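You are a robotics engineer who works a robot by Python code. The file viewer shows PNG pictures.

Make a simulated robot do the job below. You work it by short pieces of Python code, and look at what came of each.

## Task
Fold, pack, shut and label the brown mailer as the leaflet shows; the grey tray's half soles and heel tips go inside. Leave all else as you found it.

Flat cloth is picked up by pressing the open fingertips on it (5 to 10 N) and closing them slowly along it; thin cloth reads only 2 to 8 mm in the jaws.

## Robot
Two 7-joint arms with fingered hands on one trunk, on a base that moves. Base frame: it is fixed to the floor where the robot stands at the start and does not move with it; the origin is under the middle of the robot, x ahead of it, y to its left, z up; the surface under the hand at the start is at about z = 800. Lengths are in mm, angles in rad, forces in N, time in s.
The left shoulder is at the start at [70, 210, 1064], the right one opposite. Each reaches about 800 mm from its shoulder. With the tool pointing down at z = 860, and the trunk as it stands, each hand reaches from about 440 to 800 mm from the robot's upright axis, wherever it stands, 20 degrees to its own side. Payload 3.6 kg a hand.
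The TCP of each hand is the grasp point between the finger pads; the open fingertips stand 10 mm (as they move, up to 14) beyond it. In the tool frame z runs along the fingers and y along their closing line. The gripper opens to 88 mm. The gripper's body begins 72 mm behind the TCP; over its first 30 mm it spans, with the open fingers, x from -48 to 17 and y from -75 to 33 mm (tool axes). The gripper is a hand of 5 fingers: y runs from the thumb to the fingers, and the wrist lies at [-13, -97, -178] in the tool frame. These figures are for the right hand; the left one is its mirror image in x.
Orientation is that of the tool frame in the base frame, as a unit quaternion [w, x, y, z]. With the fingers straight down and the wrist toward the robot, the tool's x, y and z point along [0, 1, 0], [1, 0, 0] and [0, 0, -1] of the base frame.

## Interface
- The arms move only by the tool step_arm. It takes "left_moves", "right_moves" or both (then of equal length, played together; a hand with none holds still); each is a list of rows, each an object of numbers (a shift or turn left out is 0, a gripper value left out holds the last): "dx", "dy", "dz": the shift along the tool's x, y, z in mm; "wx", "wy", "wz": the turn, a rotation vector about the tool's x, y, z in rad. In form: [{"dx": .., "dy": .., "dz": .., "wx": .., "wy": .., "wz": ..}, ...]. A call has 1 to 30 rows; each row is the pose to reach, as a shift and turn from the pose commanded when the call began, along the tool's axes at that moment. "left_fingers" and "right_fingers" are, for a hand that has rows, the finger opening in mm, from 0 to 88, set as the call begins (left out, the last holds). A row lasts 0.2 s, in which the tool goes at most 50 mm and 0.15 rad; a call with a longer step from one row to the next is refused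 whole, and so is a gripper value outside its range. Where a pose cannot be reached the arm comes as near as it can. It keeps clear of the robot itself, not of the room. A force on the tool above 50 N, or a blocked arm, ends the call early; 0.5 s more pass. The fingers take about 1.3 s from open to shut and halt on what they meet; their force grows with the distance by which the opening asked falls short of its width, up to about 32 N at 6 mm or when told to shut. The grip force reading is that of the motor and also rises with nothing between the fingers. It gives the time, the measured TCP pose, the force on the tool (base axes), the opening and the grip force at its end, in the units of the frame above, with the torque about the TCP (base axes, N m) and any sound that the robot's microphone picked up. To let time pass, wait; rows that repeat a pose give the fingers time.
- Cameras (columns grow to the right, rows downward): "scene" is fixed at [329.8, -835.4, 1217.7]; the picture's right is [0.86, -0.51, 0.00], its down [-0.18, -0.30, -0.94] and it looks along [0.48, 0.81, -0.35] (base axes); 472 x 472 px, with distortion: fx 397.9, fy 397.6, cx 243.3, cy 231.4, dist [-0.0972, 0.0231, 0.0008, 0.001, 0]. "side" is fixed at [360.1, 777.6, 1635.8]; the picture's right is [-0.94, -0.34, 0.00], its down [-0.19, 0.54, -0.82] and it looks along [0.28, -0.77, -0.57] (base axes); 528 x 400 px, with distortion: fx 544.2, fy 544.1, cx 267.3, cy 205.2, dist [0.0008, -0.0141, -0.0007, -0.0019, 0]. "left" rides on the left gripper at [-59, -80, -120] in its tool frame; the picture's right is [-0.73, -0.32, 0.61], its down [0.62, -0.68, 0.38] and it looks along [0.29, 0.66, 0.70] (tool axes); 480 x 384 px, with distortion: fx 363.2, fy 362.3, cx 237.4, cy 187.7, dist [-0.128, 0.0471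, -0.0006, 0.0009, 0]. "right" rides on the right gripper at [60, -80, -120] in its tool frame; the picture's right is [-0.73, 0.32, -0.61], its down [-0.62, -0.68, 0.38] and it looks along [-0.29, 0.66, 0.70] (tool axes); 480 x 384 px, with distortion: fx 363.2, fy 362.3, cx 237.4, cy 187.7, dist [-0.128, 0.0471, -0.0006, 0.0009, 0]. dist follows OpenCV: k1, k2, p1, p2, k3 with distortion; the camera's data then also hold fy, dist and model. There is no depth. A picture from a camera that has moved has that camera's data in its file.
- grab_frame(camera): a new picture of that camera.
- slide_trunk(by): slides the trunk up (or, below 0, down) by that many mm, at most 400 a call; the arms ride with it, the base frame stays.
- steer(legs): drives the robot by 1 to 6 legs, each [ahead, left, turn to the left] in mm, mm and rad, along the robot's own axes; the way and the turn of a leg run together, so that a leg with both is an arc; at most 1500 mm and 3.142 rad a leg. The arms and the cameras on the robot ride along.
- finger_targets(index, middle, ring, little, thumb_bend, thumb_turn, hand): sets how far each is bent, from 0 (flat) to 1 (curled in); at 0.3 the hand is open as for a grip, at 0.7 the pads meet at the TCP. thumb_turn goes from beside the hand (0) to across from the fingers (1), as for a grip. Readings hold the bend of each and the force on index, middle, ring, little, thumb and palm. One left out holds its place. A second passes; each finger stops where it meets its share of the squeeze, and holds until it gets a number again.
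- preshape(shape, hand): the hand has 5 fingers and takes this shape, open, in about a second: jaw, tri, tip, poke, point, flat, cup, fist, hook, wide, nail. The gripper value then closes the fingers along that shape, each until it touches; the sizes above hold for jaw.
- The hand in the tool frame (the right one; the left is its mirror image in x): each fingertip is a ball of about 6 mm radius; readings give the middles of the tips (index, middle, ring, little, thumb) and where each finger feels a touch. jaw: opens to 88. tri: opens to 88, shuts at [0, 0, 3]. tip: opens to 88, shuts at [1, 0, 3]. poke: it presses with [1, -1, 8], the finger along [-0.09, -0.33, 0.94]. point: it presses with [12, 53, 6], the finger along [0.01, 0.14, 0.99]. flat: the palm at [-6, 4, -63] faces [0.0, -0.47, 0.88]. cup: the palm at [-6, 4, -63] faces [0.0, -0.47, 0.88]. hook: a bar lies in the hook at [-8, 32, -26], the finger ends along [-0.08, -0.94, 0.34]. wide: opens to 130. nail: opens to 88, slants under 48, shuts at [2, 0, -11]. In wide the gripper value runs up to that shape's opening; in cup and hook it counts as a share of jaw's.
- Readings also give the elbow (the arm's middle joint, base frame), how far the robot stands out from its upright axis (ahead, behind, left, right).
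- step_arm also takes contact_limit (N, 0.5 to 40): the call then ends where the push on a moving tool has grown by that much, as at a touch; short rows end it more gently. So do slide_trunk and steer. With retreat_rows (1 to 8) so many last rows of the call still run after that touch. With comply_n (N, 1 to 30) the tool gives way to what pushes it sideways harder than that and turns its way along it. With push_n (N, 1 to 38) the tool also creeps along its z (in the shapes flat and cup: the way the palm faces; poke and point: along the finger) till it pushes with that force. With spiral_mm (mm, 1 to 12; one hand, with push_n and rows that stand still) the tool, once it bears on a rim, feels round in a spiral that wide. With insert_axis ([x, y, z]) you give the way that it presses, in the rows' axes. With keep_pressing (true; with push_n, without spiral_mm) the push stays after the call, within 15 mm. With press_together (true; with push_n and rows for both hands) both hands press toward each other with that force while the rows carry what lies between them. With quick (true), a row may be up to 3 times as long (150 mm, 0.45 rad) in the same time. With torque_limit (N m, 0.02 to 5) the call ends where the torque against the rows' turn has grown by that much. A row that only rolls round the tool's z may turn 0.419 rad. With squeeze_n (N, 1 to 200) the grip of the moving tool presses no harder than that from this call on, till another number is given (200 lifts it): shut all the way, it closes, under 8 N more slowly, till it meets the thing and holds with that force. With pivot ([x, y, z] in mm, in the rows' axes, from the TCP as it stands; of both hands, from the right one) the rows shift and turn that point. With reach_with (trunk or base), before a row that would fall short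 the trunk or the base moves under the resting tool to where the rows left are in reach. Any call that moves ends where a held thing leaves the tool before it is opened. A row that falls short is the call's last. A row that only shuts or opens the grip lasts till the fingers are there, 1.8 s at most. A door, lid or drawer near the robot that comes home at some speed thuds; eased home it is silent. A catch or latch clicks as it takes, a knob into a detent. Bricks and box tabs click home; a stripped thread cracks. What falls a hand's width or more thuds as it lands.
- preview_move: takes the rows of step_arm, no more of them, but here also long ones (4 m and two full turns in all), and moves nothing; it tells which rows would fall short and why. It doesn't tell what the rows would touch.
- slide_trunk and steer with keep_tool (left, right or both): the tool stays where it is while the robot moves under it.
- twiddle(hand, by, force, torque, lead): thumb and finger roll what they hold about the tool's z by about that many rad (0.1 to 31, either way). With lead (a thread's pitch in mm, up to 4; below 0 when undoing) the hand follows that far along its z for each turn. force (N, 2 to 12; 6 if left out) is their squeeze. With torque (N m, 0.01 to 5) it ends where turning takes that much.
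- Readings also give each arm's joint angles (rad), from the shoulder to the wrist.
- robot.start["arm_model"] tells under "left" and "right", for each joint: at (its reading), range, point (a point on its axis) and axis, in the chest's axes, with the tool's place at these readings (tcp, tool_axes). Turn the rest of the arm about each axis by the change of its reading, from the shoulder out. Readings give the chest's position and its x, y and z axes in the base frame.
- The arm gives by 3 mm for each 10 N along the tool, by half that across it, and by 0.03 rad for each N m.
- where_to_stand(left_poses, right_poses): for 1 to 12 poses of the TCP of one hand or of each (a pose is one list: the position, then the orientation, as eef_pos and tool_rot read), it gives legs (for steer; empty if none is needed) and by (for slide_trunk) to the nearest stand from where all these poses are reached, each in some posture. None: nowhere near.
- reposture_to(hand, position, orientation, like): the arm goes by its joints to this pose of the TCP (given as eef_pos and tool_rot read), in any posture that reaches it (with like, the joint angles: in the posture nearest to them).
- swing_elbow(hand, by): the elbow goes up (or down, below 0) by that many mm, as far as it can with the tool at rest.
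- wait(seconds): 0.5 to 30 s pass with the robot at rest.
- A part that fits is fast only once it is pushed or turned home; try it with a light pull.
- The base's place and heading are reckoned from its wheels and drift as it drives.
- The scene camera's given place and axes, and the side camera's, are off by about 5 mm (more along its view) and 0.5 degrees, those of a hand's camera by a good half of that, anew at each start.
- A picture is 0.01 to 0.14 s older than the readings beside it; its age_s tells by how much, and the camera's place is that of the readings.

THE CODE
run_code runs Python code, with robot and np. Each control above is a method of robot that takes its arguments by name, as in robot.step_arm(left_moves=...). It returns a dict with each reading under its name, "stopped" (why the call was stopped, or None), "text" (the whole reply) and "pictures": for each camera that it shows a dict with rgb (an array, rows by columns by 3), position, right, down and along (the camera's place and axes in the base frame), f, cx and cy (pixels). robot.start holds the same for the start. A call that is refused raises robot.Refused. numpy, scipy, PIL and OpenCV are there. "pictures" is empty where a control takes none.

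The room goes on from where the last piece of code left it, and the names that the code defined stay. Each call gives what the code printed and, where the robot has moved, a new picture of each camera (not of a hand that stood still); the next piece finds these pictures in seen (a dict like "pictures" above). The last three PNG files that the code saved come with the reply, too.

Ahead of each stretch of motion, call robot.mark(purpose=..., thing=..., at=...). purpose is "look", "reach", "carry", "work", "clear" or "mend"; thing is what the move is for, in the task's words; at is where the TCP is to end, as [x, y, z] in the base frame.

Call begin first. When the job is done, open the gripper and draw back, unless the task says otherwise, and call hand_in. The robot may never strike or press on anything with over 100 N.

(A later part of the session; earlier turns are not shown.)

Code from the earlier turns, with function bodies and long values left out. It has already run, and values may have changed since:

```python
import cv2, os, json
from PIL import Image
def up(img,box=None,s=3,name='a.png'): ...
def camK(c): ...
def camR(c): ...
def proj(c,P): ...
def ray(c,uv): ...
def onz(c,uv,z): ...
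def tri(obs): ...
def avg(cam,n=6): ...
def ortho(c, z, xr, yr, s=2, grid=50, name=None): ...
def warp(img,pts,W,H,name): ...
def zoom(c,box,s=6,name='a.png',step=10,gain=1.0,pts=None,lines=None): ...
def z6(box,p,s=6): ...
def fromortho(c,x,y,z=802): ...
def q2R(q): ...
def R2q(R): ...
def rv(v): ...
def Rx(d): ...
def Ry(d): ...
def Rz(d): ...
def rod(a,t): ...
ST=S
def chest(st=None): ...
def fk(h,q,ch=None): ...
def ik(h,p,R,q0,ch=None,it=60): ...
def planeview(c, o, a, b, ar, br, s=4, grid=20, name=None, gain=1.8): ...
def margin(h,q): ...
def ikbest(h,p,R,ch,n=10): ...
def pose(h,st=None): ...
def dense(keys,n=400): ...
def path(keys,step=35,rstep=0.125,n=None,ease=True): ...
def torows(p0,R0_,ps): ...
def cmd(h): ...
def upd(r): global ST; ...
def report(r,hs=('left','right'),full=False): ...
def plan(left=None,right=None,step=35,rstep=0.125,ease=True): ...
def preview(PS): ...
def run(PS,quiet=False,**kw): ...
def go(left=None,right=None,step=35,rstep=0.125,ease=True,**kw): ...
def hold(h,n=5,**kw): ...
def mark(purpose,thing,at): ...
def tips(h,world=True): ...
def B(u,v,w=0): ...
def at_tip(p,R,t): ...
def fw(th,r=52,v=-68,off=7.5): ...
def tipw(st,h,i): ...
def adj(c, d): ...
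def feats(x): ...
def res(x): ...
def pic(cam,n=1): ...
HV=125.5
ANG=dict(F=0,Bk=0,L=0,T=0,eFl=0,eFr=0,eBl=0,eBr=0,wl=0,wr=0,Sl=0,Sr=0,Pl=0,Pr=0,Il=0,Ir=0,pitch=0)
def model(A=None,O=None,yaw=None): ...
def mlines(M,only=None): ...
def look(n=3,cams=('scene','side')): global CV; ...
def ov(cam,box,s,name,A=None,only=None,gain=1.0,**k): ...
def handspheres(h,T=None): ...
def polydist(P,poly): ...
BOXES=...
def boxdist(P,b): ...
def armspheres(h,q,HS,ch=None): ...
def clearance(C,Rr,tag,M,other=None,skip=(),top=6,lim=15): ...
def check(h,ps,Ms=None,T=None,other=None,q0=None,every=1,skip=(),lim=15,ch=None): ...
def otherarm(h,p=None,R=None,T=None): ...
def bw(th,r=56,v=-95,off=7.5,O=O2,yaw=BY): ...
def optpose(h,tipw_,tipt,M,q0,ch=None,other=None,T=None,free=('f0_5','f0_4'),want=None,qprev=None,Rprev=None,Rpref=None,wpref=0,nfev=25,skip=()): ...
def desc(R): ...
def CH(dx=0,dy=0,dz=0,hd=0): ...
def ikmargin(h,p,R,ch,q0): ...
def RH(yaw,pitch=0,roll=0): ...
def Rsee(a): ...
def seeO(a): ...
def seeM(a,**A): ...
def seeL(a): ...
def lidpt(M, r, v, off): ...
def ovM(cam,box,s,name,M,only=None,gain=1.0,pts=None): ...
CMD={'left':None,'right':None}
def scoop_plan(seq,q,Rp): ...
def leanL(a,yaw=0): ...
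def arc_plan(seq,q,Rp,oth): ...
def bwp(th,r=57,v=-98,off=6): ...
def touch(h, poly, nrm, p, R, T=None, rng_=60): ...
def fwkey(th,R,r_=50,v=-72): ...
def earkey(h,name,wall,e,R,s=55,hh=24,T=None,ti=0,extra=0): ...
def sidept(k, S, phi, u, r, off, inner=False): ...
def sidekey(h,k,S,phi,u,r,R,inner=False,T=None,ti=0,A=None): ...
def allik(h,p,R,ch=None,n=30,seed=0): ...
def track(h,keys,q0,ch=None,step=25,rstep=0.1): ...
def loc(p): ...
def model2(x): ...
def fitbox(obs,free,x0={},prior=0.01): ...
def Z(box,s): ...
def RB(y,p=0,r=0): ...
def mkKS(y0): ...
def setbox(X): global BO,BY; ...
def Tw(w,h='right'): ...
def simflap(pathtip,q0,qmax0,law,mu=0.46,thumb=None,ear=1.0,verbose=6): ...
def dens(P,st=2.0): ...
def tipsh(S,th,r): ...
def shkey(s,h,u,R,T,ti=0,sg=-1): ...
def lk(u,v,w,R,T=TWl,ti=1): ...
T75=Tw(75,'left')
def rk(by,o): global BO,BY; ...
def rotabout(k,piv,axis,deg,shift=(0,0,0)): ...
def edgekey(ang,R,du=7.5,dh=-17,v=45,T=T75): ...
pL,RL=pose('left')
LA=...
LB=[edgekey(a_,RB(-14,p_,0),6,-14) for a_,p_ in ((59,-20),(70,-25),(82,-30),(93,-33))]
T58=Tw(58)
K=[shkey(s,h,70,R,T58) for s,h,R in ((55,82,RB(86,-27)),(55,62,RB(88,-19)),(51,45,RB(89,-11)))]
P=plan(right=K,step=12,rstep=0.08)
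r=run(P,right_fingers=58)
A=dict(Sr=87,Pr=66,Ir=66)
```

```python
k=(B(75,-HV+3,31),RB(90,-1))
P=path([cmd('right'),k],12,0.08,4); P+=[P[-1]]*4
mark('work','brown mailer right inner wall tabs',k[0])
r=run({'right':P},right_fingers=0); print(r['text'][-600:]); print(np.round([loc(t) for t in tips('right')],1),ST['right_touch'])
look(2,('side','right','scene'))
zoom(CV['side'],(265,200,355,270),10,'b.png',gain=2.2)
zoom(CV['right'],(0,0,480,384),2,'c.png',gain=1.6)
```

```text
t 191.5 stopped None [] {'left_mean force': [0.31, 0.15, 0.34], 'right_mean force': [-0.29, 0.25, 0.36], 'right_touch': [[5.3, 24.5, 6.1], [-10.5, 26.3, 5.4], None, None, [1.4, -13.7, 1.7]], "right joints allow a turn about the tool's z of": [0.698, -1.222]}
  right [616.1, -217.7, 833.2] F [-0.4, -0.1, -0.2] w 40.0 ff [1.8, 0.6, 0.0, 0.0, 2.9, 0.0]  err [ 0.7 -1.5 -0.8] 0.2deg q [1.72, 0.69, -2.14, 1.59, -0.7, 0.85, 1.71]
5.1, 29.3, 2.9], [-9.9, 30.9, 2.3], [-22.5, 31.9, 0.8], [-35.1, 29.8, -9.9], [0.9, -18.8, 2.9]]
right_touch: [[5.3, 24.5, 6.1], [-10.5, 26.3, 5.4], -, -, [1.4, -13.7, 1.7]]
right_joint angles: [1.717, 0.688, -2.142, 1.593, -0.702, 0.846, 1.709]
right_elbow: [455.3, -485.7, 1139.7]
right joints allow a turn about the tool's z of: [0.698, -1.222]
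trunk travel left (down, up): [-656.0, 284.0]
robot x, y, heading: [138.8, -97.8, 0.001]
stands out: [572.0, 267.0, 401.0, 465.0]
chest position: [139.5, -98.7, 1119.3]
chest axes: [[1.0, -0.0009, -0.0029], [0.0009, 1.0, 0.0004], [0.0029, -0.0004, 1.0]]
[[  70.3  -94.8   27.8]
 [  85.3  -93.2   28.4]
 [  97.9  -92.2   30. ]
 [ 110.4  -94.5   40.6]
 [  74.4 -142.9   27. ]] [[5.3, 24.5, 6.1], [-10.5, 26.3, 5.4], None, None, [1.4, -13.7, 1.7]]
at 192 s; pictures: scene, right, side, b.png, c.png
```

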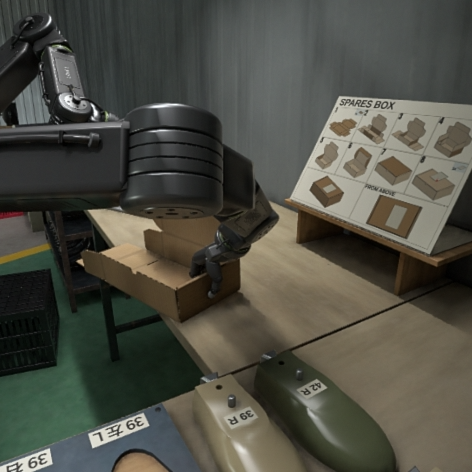

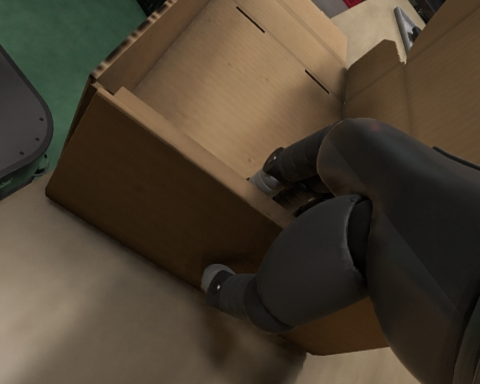

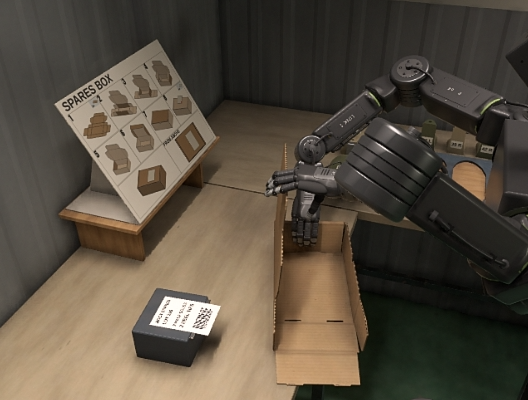

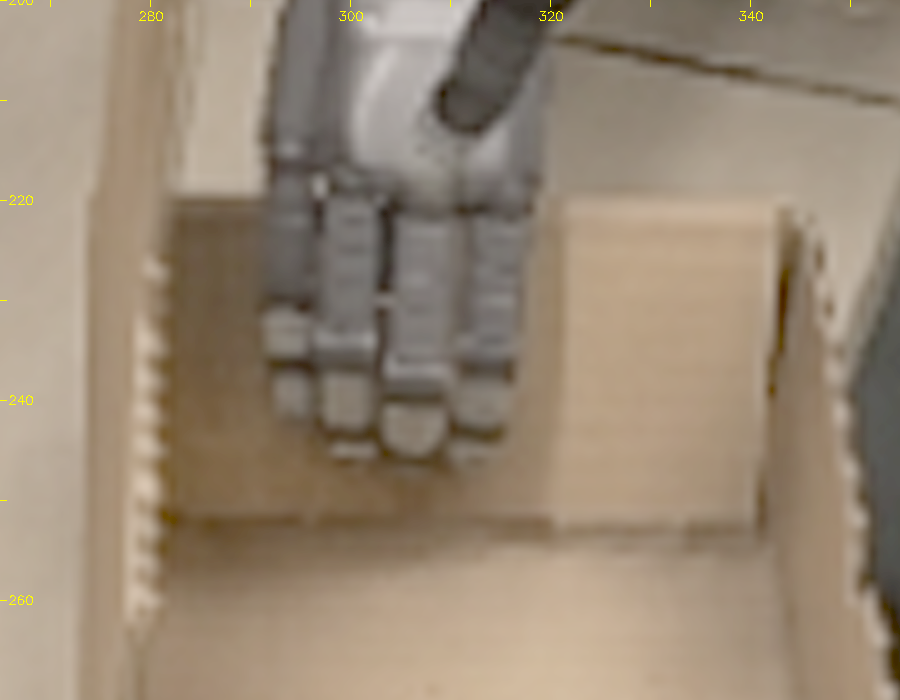

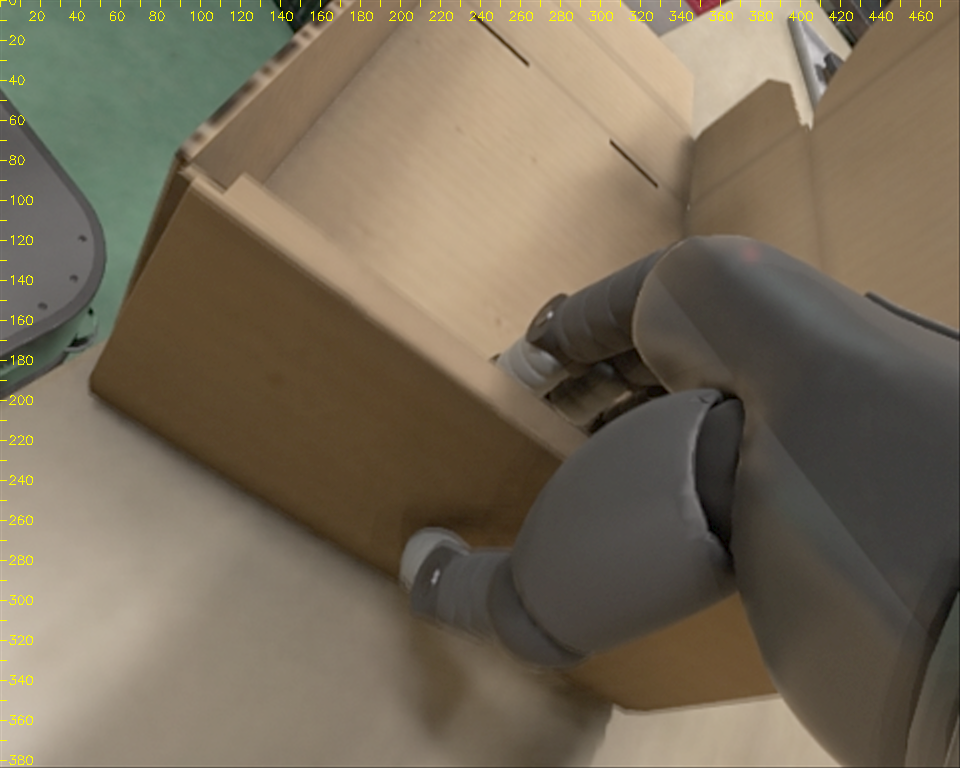

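```python
r=hold('right',6,right_fingers=0); print([l for l in r['text'].split('\n') if 'ound' in l or 'click' in l]); print(ST['right_fingertips'],ST['right_touch'],ST['right_finger_force'],ST['right_bend'])
look(2,('side','right','scene'))
zoom(CV['side'],(240,180,400,400),4.5,'b.png',gain=1.6)
```

```text
t 193.9 stopped None [] {'left_mean force': [-0.11, 0.2, 0.17], 'right_mean force': [0.06, 0.02, 0.14], 'right_touch': [[5.0, 11.4, 2.5], [-8.5, 12.6, 1.6], [-22.7, 12.8, -0.9], None, [0.9, 1.4, -0.8]], "right joints allow a turn about the tool's z of": [0.698, -1.222]}
  right [616.2, -217.4, 833.4] F [-0.3, -0.7, -0.2] w 17.3 ff [11.5, 4.6, 1.2, 0.0, 17.4, 0.0]  err [ 0.8 -1.2 -0.6] 0.2deg q [1.72, 0.69, -2.14, 1.59, -0.7, 0.85, 1.71]
[]
[[4.8, 13.9, 2.2], [-9.2, 16.2, 1.7], [-22.8, 18.0, -1.1], [-35.6, 28.1, -10.6], [0.9, -0.3, -1.5]] [[5.0, 11.4, 2.5], [-8.5, 12.6, 1.6], [-22.7, 12.8, -0.9], None, [0.9, 1.4, -0.8]] 29.4 [0.64, 0.62, 0.6, 0.52, 0.79, 1.0]
at 194 s; pictures: scene, right, side, b.png
```

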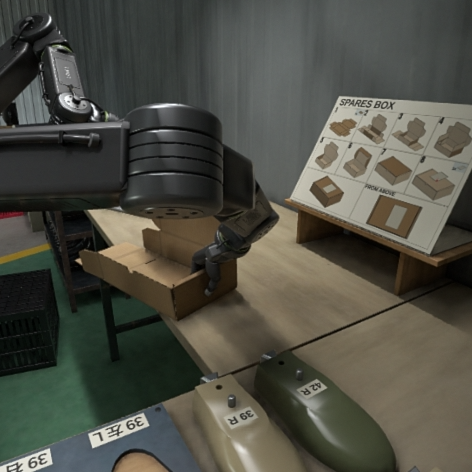

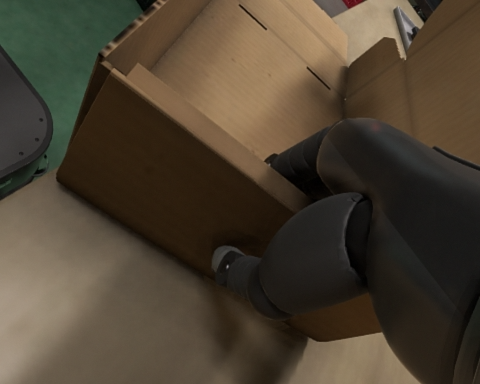

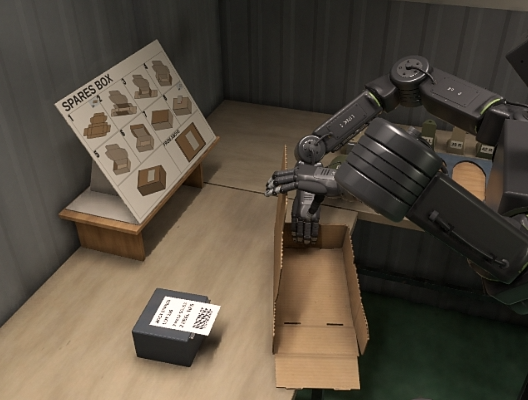

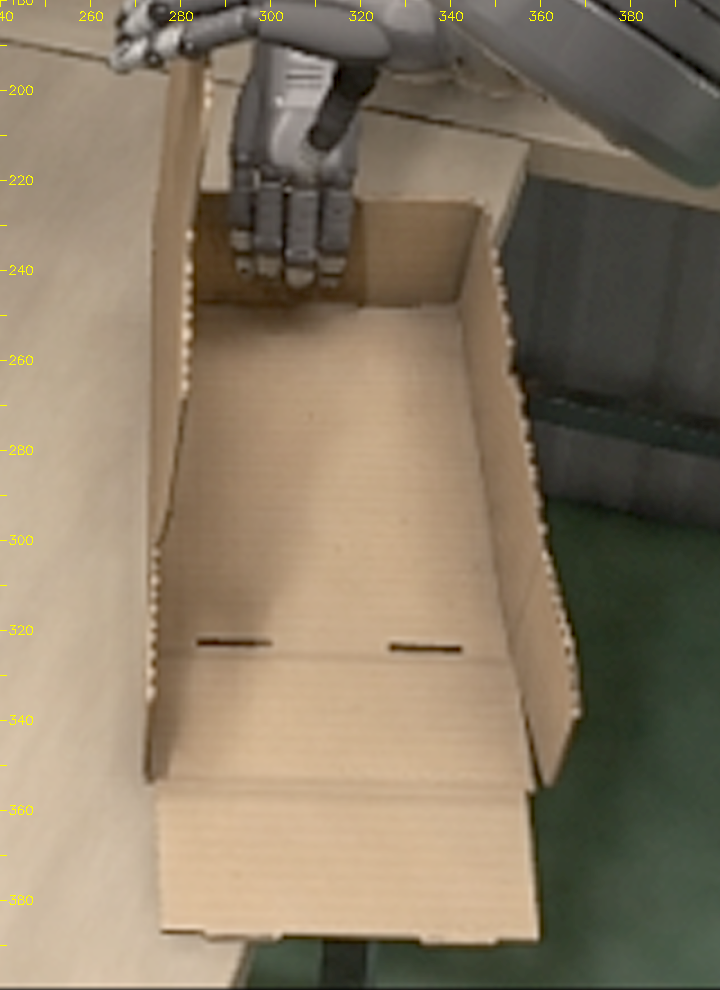

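```python
print(r['text'])
look(4,('side','right','scene'))
zoom(CV['right'],(40,0,260,220),4.5,'c.png',gain=1.8)
zoom(CV['scene'],(140,235,260,330),8,'a.png',gain=1.8)
zoom(CV['side'],(270,210,360,265),11,'b.png',gain=2.0)
```

```text
t: 193.9
left_eef_pos: [612.4, -26.6, 1058.5]
left_tool_rot: [0.2, 0.673, 0.684, 0.199]
left_ft_force: [0.0, 1.0, 0.3]
left_mean force: [-0.11, 0.2, 0.17]
left_ft_torque: [-0.02, 0.02, 0.0]
left_width: 76.5
left_finger_force: 0.0
left_shape: wide
left_bend: [0.36, 0.36, 0.36, 0.36, 0.35, 0.98]
left_finger forces: [0.5, 0.0, 0.0, 0.0, 0.0, 0.0]
left_fingertips: [[-4.9, 42.8, 3.3], [9.3, 43.0, 3.3], [23.2, 43.8, 0.7], [36.0, 43.7, -13.7], [-0.1, -44.5, 2.6]]
left_joint angles: [2.379, 0.475, -2.175, 2.438, 0.728, -1.421, 2.166]
left_elbow: [413.4, 230.8, 1310.8]
right_eef_pos: [616.2, -217.4, 833.4]
right_tool_rot: [0.0, -0.132, 0.991, 0.008]
right_ft_force: [-0.3, -0.7, -0.2]
right_mean force: [0.06, 0.02, 0.14]
right_ft_torque: [0.04, -0.01, 0.04]
right_width: 17.3
right_finger_force: 29.4
right_shape: wide
right_bend: [0.64, 0.62, 0.6, 0.52, 0.79, 1.0]
right_finger forces: [11.5, 4.6, 1.2, 0.0, 17.4, 0.0]
right_fingertips: [[4.8, 13.9, 2.2], [-9.2, 16.2, 1.7], [-22.8, 18.0, -1.1], [-35.6, 28.1, -10.6], [0.9, -0.3, -1.5]]
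right_touch: [[5.0, 11.4, 2.5], [-8.5, 12.6, 1.6], [-22.7, 12.8, -0.9], -, [0.9, 1.4, -0.8]]
right_joint angles: [1.717, 0.688, -2.14, 1.593, -0.702, 0.846, 1.707]
right_elbow: [455.3, -485.7, 1139.7]
right joints allow a turn about the tool's z of: [0.698, -1.222]
trunk travel left (down, up): [-656.0, 284.0]
robot x, y, heading: [138.8, -97.8, 0.001]
stands out: [572.0, 267.0, 401.0, 465.0]
chest position: [139.5, -98.7, 1119.3]
chest axes: [[1.0, -0.0009, -0.0029], [0.0009, 1.0, 0.0004], [0.0029, -0.0004, 1.0]]
at 194 s; pictures: c.png, a.png, b.png
```

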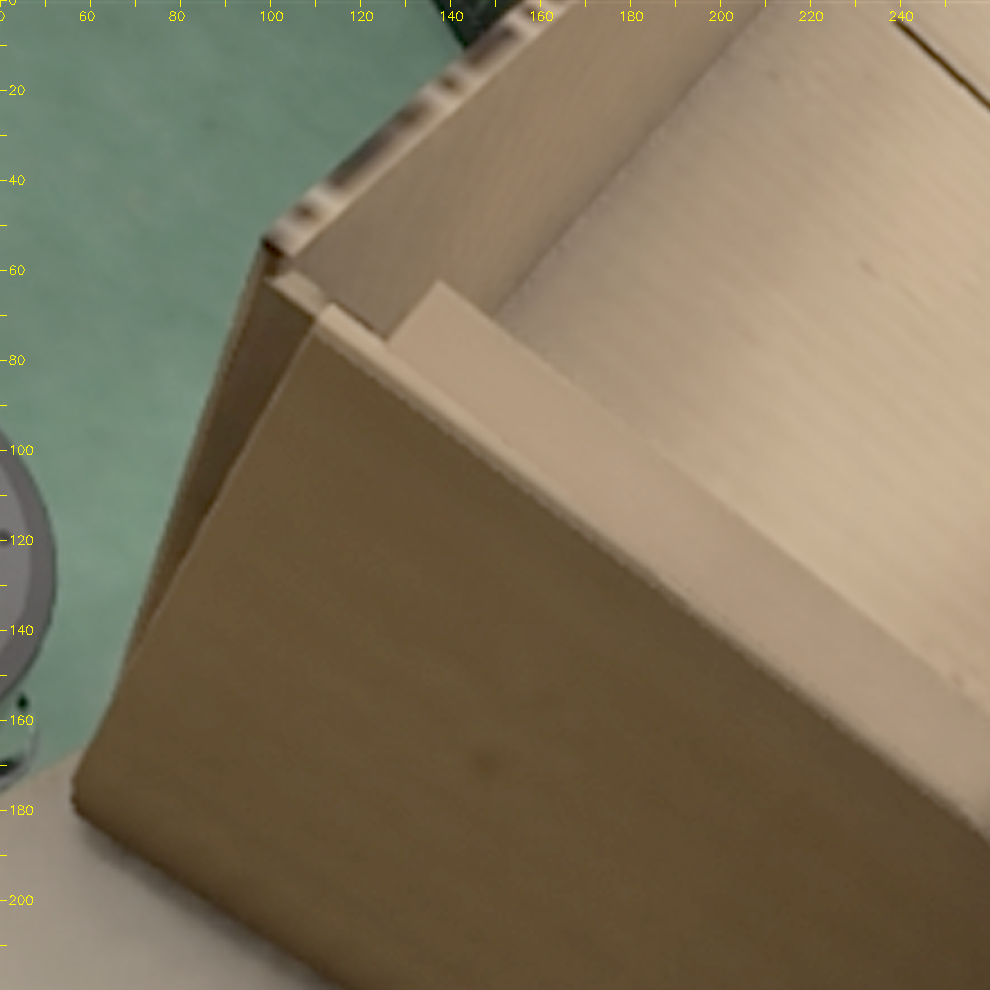

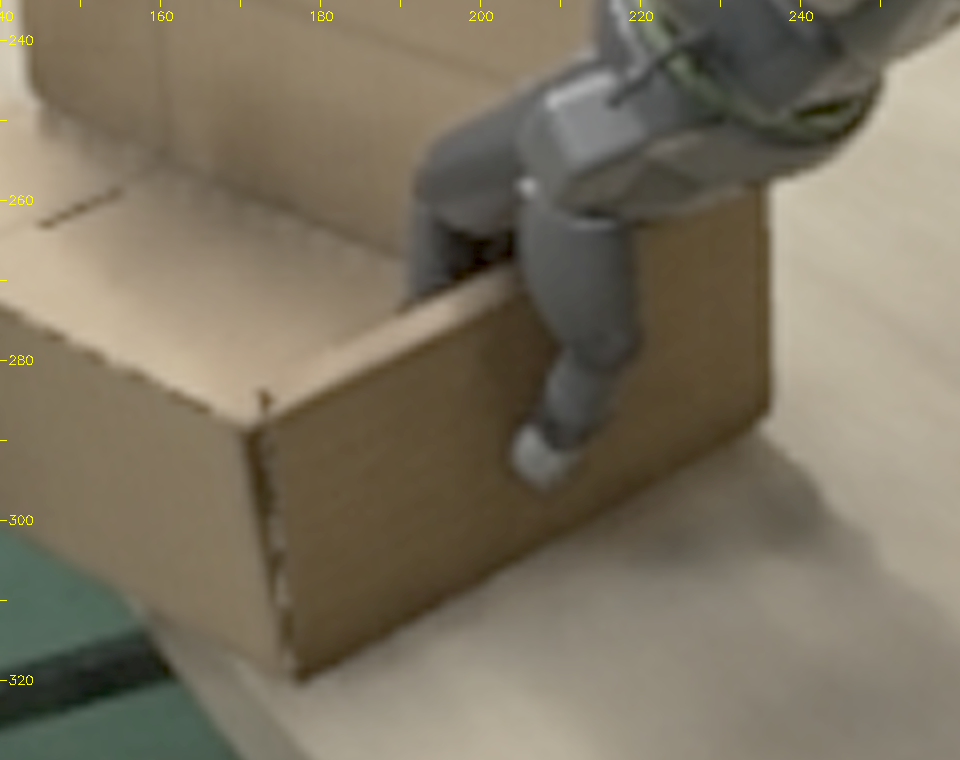

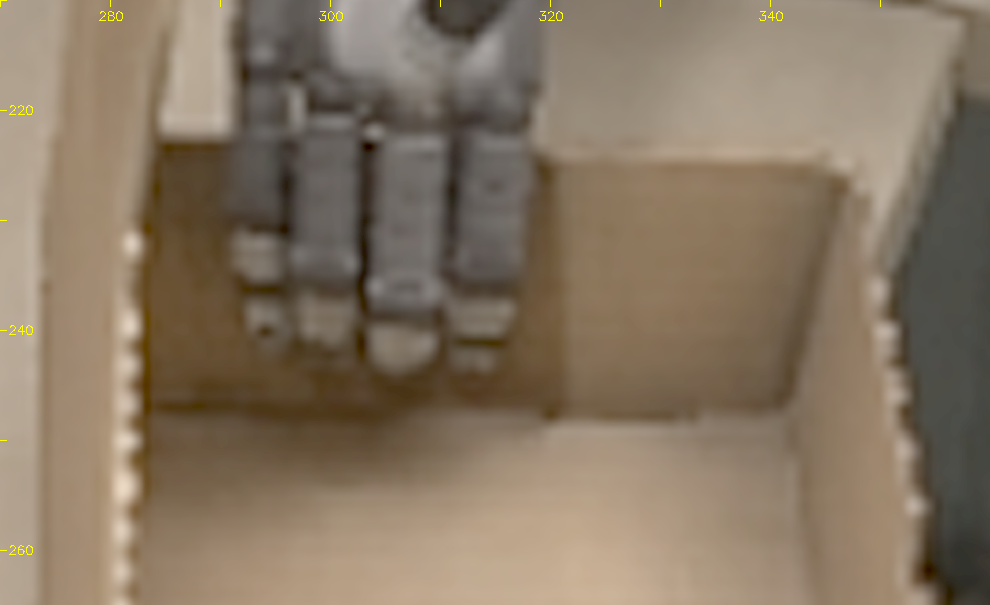

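```python
import inspect
look(4,('scene','side','right','left'))
zoom(CV['side'],(150,190,430,400),4,'a.png',gain=1.2)
zoom(CV['scene'],(130,130,400,350),4,'b.png',gain=1.2)
Image.fromarray(np.hstack([cv2.resize(CV['left']['rgb'],None,fx=1.6,fy=1.6),cv2.resize(CV['right']['rgb'],None,fx=1.6,fy=1.6)]).astype(np.uint8)).save('c.png')
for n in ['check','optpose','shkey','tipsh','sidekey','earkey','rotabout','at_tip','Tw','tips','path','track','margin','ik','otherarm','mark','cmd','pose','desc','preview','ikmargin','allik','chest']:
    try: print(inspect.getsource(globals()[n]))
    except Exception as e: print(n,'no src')
print(BOXES)
```

```text
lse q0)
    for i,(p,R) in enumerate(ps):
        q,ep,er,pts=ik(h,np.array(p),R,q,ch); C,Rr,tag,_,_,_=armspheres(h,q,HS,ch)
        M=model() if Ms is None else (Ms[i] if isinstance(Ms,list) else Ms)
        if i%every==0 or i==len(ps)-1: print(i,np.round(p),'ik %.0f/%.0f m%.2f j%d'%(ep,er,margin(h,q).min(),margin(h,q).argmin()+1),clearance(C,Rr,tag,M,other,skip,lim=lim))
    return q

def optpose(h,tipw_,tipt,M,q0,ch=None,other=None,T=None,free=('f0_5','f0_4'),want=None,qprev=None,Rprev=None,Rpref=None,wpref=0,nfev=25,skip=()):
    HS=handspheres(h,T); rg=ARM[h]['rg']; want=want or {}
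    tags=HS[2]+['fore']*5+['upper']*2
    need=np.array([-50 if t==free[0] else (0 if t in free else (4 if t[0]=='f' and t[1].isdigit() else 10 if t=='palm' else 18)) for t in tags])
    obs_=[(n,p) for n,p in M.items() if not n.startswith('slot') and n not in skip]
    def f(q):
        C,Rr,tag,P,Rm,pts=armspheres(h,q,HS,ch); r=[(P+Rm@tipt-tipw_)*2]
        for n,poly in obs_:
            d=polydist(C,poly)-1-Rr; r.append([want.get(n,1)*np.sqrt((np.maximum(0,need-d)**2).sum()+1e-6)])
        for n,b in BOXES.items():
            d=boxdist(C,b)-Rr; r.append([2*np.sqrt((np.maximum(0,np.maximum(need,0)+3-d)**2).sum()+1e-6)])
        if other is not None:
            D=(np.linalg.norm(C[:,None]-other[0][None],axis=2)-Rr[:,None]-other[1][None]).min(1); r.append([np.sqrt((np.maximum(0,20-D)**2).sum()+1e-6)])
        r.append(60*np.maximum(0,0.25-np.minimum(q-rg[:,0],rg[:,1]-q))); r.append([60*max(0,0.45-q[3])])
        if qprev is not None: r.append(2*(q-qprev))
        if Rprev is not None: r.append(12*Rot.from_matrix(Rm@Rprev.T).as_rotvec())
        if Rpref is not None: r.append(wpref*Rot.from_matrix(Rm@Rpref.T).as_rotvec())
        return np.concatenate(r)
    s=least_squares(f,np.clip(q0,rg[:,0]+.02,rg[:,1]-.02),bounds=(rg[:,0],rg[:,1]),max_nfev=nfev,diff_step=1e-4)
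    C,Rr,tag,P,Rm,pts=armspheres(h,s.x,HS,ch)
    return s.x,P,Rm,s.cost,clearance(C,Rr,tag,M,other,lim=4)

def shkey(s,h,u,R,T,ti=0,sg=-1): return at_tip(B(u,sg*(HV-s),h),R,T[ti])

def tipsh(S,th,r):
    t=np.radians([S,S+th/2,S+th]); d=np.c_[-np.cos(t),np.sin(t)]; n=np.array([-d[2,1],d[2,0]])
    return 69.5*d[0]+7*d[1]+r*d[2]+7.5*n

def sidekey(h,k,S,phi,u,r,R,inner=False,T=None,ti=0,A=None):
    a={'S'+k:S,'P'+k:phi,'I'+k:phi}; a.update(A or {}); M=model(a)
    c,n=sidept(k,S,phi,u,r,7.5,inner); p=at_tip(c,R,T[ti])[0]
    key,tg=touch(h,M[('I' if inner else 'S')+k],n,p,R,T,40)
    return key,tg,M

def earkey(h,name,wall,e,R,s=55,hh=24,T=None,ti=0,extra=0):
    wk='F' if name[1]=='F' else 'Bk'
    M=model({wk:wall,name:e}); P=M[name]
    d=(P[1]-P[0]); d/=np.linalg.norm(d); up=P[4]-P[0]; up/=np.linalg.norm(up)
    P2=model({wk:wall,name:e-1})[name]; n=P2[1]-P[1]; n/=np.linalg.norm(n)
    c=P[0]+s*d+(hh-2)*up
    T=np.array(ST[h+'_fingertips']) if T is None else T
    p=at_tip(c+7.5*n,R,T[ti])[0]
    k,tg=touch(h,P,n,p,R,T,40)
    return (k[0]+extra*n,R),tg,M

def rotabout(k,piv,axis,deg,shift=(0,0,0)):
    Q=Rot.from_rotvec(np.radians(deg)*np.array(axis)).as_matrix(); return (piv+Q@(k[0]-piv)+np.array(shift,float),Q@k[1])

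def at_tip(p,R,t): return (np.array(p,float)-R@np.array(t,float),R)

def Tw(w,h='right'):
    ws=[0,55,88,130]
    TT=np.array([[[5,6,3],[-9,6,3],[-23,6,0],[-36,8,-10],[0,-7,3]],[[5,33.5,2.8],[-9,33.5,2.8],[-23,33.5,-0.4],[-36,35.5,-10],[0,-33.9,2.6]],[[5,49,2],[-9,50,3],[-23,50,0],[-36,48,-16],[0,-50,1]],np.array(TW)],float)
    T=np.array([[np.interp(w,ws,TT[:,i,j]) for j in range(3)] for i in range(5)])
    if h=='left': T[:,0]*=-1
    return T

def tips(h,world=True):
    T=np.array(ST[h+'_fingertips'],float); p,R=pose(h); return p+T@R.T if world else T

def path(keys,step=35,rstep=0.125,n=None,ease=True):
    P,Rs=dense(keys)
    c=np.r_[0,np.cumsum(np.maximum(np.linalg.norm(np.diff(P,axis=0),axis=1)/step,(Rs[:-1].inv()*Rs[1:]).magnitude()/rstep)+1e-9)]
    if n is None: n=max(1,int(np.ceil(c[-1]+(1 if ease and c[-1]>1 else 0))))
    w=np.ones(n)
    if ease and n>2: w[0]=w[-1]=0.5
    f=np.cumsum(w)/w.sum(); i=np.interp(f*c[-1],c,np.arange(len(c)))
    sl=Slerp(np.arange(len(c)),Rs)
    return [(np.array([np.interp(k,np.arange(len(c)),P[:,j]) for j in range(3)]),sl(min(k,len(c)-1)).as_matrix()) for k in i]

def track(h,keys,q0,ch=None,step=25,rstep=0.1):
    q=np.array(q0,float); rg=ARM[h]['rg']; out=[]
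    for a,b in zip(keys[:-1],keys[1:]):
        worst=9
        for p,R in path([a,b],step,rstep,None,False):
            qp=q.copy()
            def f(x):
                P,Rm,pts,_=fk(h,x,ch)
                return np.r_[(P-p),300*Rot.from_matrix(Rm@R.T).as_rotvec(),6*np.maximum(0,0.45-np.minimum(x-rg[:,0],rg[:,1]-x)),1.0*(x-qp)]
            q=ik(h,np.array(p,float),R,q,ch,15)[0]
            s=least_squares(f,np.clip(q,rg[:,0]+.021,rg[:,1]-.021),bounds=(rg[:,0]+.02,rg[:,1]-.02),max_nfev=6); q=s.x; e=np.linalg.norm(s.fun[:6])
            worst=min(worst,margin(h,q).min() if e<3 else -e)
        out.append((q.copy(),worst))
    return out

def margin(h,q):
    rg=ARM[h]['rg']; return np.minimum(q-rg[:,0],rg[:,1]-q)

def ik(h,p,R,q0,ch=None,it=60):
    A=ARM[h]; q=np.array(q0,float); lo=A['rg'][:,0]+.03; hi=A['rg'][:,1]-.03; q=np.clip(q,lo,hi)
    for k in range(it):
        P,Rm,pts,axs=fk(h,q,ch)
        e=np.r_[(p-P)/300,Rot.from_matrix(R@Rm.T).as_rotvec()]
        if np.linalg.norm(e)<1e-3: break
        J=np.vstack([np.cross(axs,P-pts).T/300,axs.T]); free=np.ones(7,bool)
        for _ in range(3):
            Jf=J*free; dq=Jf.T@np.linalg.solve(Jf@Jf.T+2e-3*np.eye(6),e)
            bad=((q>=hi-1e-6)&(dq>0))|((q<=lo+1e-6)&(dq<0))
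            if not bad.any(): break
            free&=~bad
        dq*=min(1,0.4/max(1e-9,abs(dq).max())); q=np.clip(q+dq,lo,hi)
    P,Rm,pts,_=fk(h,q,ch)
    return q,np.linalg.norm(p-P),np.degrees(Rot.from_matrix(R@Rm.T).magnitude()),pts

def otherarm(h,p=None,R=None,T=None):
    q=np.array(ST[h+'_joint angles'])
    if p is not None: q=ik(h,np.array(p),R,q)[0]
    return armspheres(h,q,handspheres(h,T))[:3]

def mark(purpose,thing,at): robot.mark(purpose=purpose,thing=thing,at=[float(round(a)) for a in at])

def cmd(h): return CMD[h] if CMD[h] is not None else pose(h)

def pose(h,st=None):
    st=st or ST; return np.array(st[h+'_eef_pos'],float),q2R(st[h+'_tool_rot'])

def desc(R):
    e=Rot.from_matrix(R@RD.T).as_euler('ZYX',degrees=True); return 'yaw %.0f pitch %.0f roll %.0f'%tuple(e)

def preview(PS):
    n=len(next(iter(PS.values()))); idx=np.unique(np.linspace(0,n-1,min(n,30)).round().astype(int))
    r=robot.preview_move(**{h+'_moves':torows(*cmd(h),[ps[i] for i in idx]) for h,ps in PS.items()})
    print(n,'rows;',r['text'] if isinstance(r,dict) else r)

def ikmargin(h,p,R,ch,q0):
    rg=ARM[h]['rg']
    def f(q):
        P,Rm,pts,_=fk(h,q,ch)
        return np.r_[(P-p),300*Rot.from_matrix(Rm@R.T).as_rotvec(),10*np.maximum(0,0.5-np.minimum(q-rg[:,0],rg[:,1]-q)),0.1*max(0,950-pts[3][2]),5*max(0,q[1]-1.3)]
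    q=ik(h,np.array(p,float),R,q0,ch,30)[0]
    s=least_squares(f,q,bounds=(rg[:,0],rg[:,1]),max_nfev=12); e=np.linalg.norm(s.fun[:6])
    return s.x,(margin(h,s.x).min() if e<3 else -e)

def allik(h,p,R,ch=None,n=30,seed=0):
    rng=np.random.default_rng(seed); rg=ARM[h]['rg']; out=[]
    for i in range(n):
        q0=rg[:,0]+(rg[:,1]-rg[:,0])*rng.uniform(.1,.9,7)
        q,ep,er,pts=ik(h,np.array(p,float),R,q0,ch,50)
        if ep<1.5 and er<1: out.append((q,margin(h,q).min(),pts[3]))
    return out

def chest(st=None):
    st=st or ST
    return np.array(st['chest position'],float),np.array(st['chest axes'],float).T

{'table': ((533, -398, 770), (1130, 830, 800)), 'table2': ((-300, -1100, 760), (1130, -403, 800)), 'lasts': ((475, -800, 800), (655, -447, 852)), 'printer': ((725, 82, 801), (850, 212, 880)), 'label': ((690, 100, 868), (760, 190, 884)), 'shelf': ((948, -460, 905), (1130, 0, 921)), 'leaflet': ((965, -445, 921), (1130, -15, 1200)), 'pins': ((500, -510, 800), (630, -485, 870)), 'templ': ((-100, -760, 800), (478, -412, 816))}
at 194 s; pictures: a.png, b.png, c.png
```

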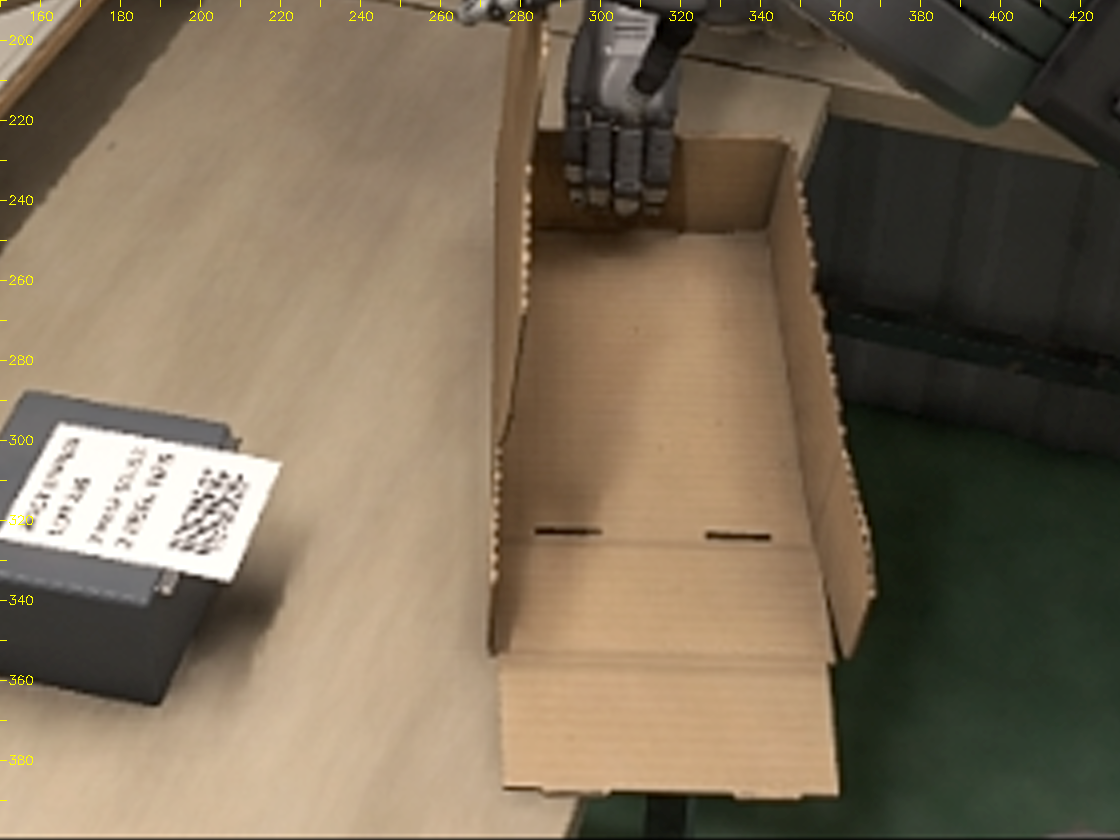

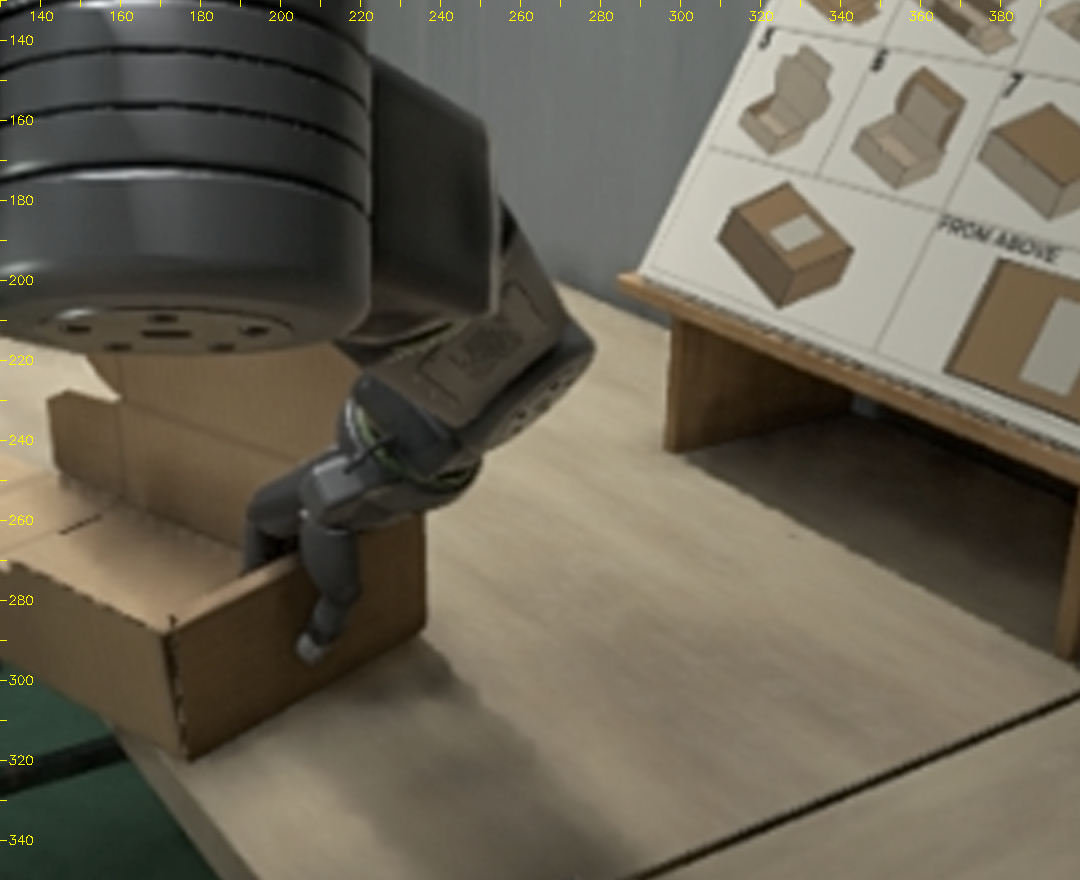

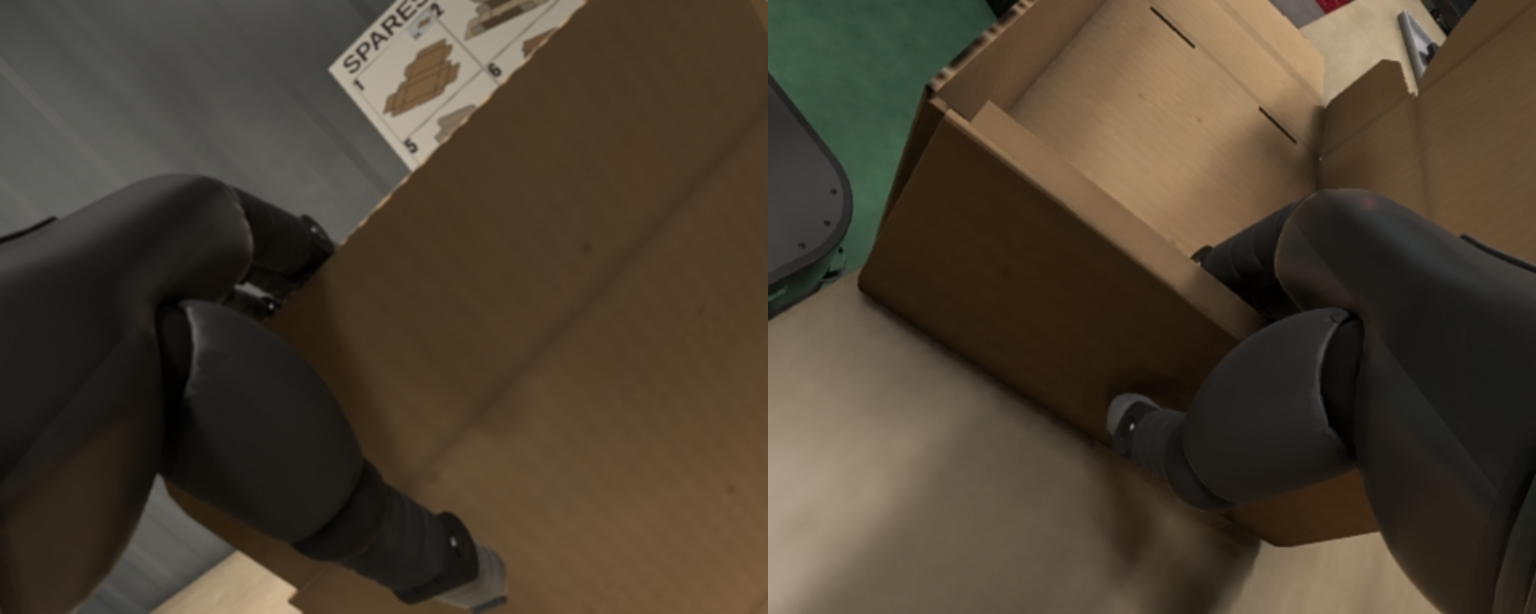

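```python
look(10,('scene','side','right'))
zoom(CV['side'],(270,205,370,275),11,'a.png',gain=1.5,step=5)
zoom(CV['scene'],(150,245,250,330),11,'b.png',gain=1.6,step=5)
zoom(CV['right'],(40,20,340,350),3.4,'c.png',gain=1.6)
```

```text
at 194 s; pictures: a.png, b.png, c.png
```

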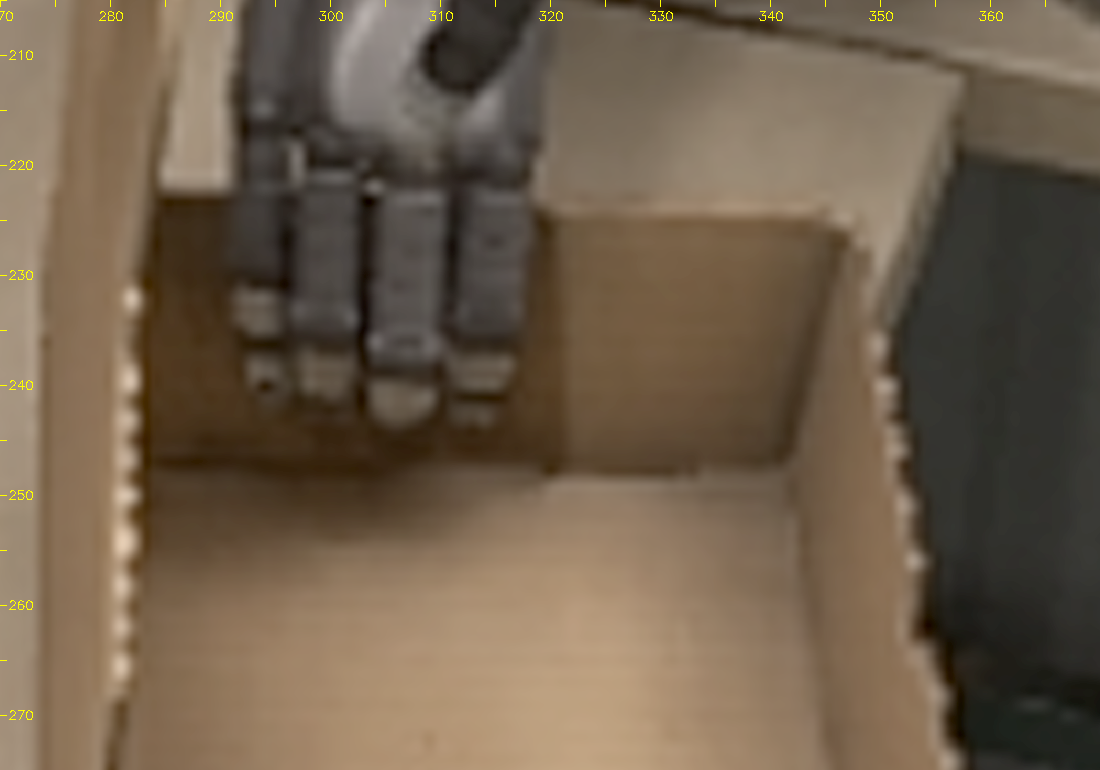

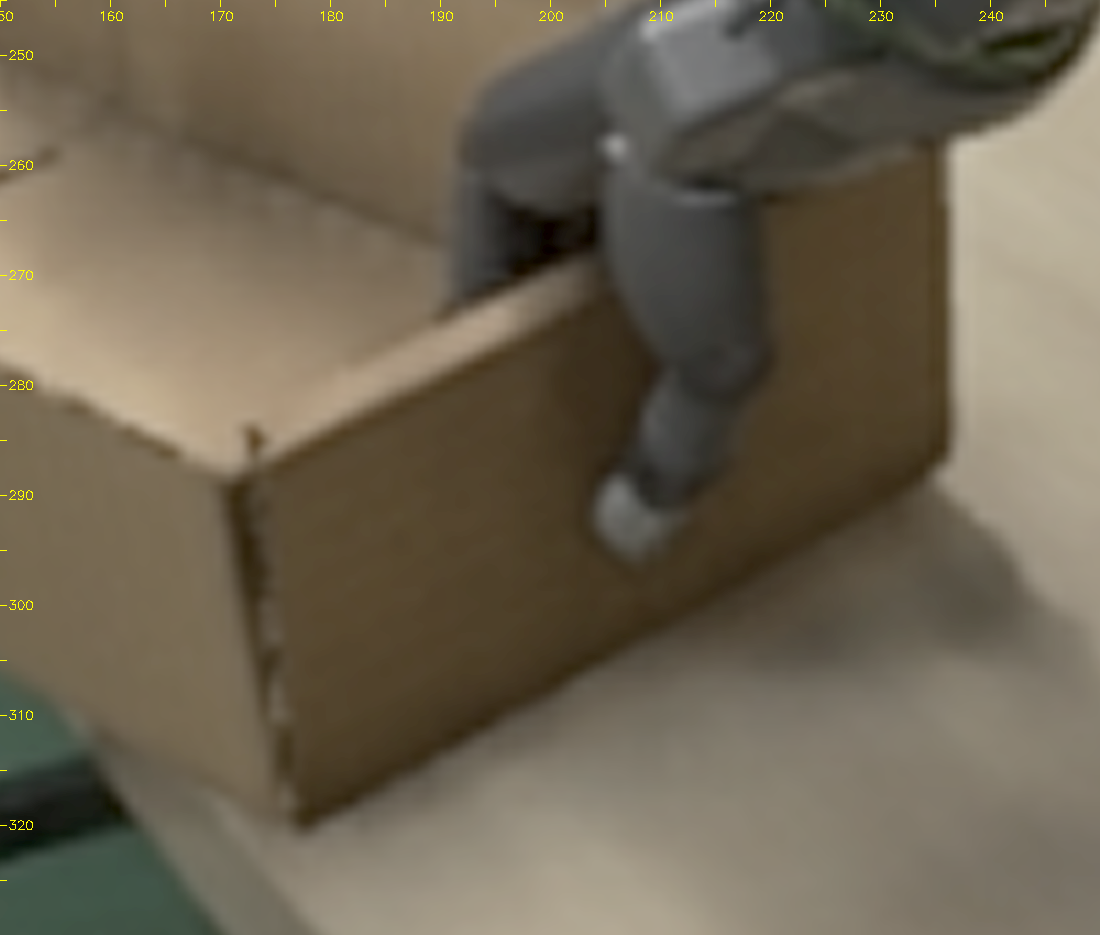

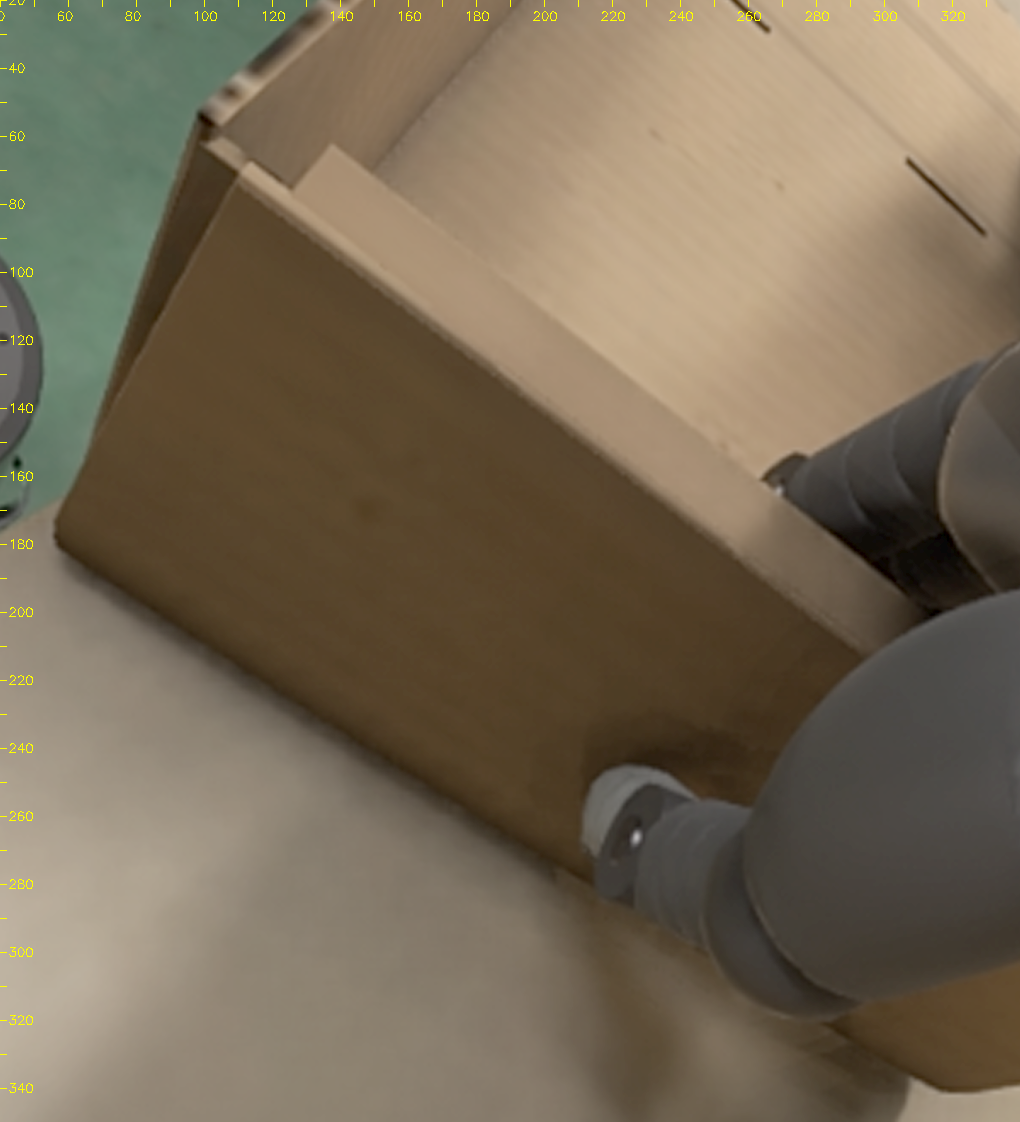

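```python
zs=Z((270,205),11); zc=Z((150,245),11); zr=Z((40,20),3.4); z4=Z((150,190),4)
obs=[('side','slot0l',None,z4(738,536)),('side','slot1l',None,z4(568,531)),
('side','Il',1,z4(838,794)),('side','Il',2,z4(503,786)),
('scene','base',3,zc(298,822)),('scene','base',2,zc(942,462)),
('right','slot1l',None,zr(946,197)),('right','base',3,zr(62,530)),
('right','Sr',1,zr(243,170)),('right','F',2,zr(206,118)),('scene','Sr',1,zc(258,468)),('side','F',2,zs(868,240))]
X=fitbox(obs,['x','y','z','yaw','F','Sr','roll','pitch','Sl'],x0=dict(yaw=19,Pr=88,Ir=92))
ovM(CV['side'],model2(X),(250,190,400,400),5,'a.png') if False else None
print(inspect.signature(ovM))
```

```text
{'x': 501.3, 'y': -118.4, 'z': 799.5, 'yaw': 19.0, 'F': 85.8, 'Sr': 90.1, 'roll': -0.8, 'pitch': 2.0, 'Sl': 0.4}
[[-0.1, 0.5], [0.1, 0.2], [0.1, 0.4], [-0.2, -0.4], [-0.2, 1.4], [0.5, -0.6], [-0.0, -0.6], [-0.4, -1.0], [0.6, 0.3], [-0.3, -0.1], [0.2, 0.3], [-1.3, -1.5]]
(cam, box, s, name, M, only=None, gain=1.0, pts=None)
at 194 s; pictures: none, as the robot has not moved
```

```python
obs2=obs+[('right','Ir',0,zr(326,152))]
X2=fitbox(obs2,['x','y','z','yaw','F','Sr','roll','pitch','Sl','Pr'],x0=dict(X))
X2['Ir']=180-X2['Pr']
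M=model2(X2)
ovM('side',(260,205,380,400),5,'a.png',M,gain=1.4)
ovM('scene',(130,225,250,330),9,'b.png',M,gain=1.4)
ovM('right',(40,0,380,350),3,'c.png',M,gain=1.4)
print(tips('right'),pose('right')[0])
```

```text
{'x': 501.6, 'y': -118.1, 'z': 800.2, 'yaw': 19.0, 'F': 85.1, 'Sr': 90.8, 'roll': -0.6, 'pitch': 1.7, 'Sl': 0.3, 'Pr': 85.3}
[[-0.1, 0.4], [-0.0, 0.4], [0.1, 0.2], [-0.2, -0.2], [-0.1, 1.3], [0.5, -0.3], [0.0, -0.6], [-0.1, -0.8], [1.8, 0.5], [-0.4, -0.0], [0.3, -0.0], [-1.3, -1.5], [-1.0, -0.4]]
[[ 607.9 -205.2  831.4]
 [ 620.8 -199.3  832. ]
 [ 633.5 -194.1  834.8]
 [ 643.2 -181.1  844.5]
 [ 615.4 -217.9  834.9]] [ 616.2 -217.4  833.4]
at 194 s; pictures: a.png, b.png, c.png
```

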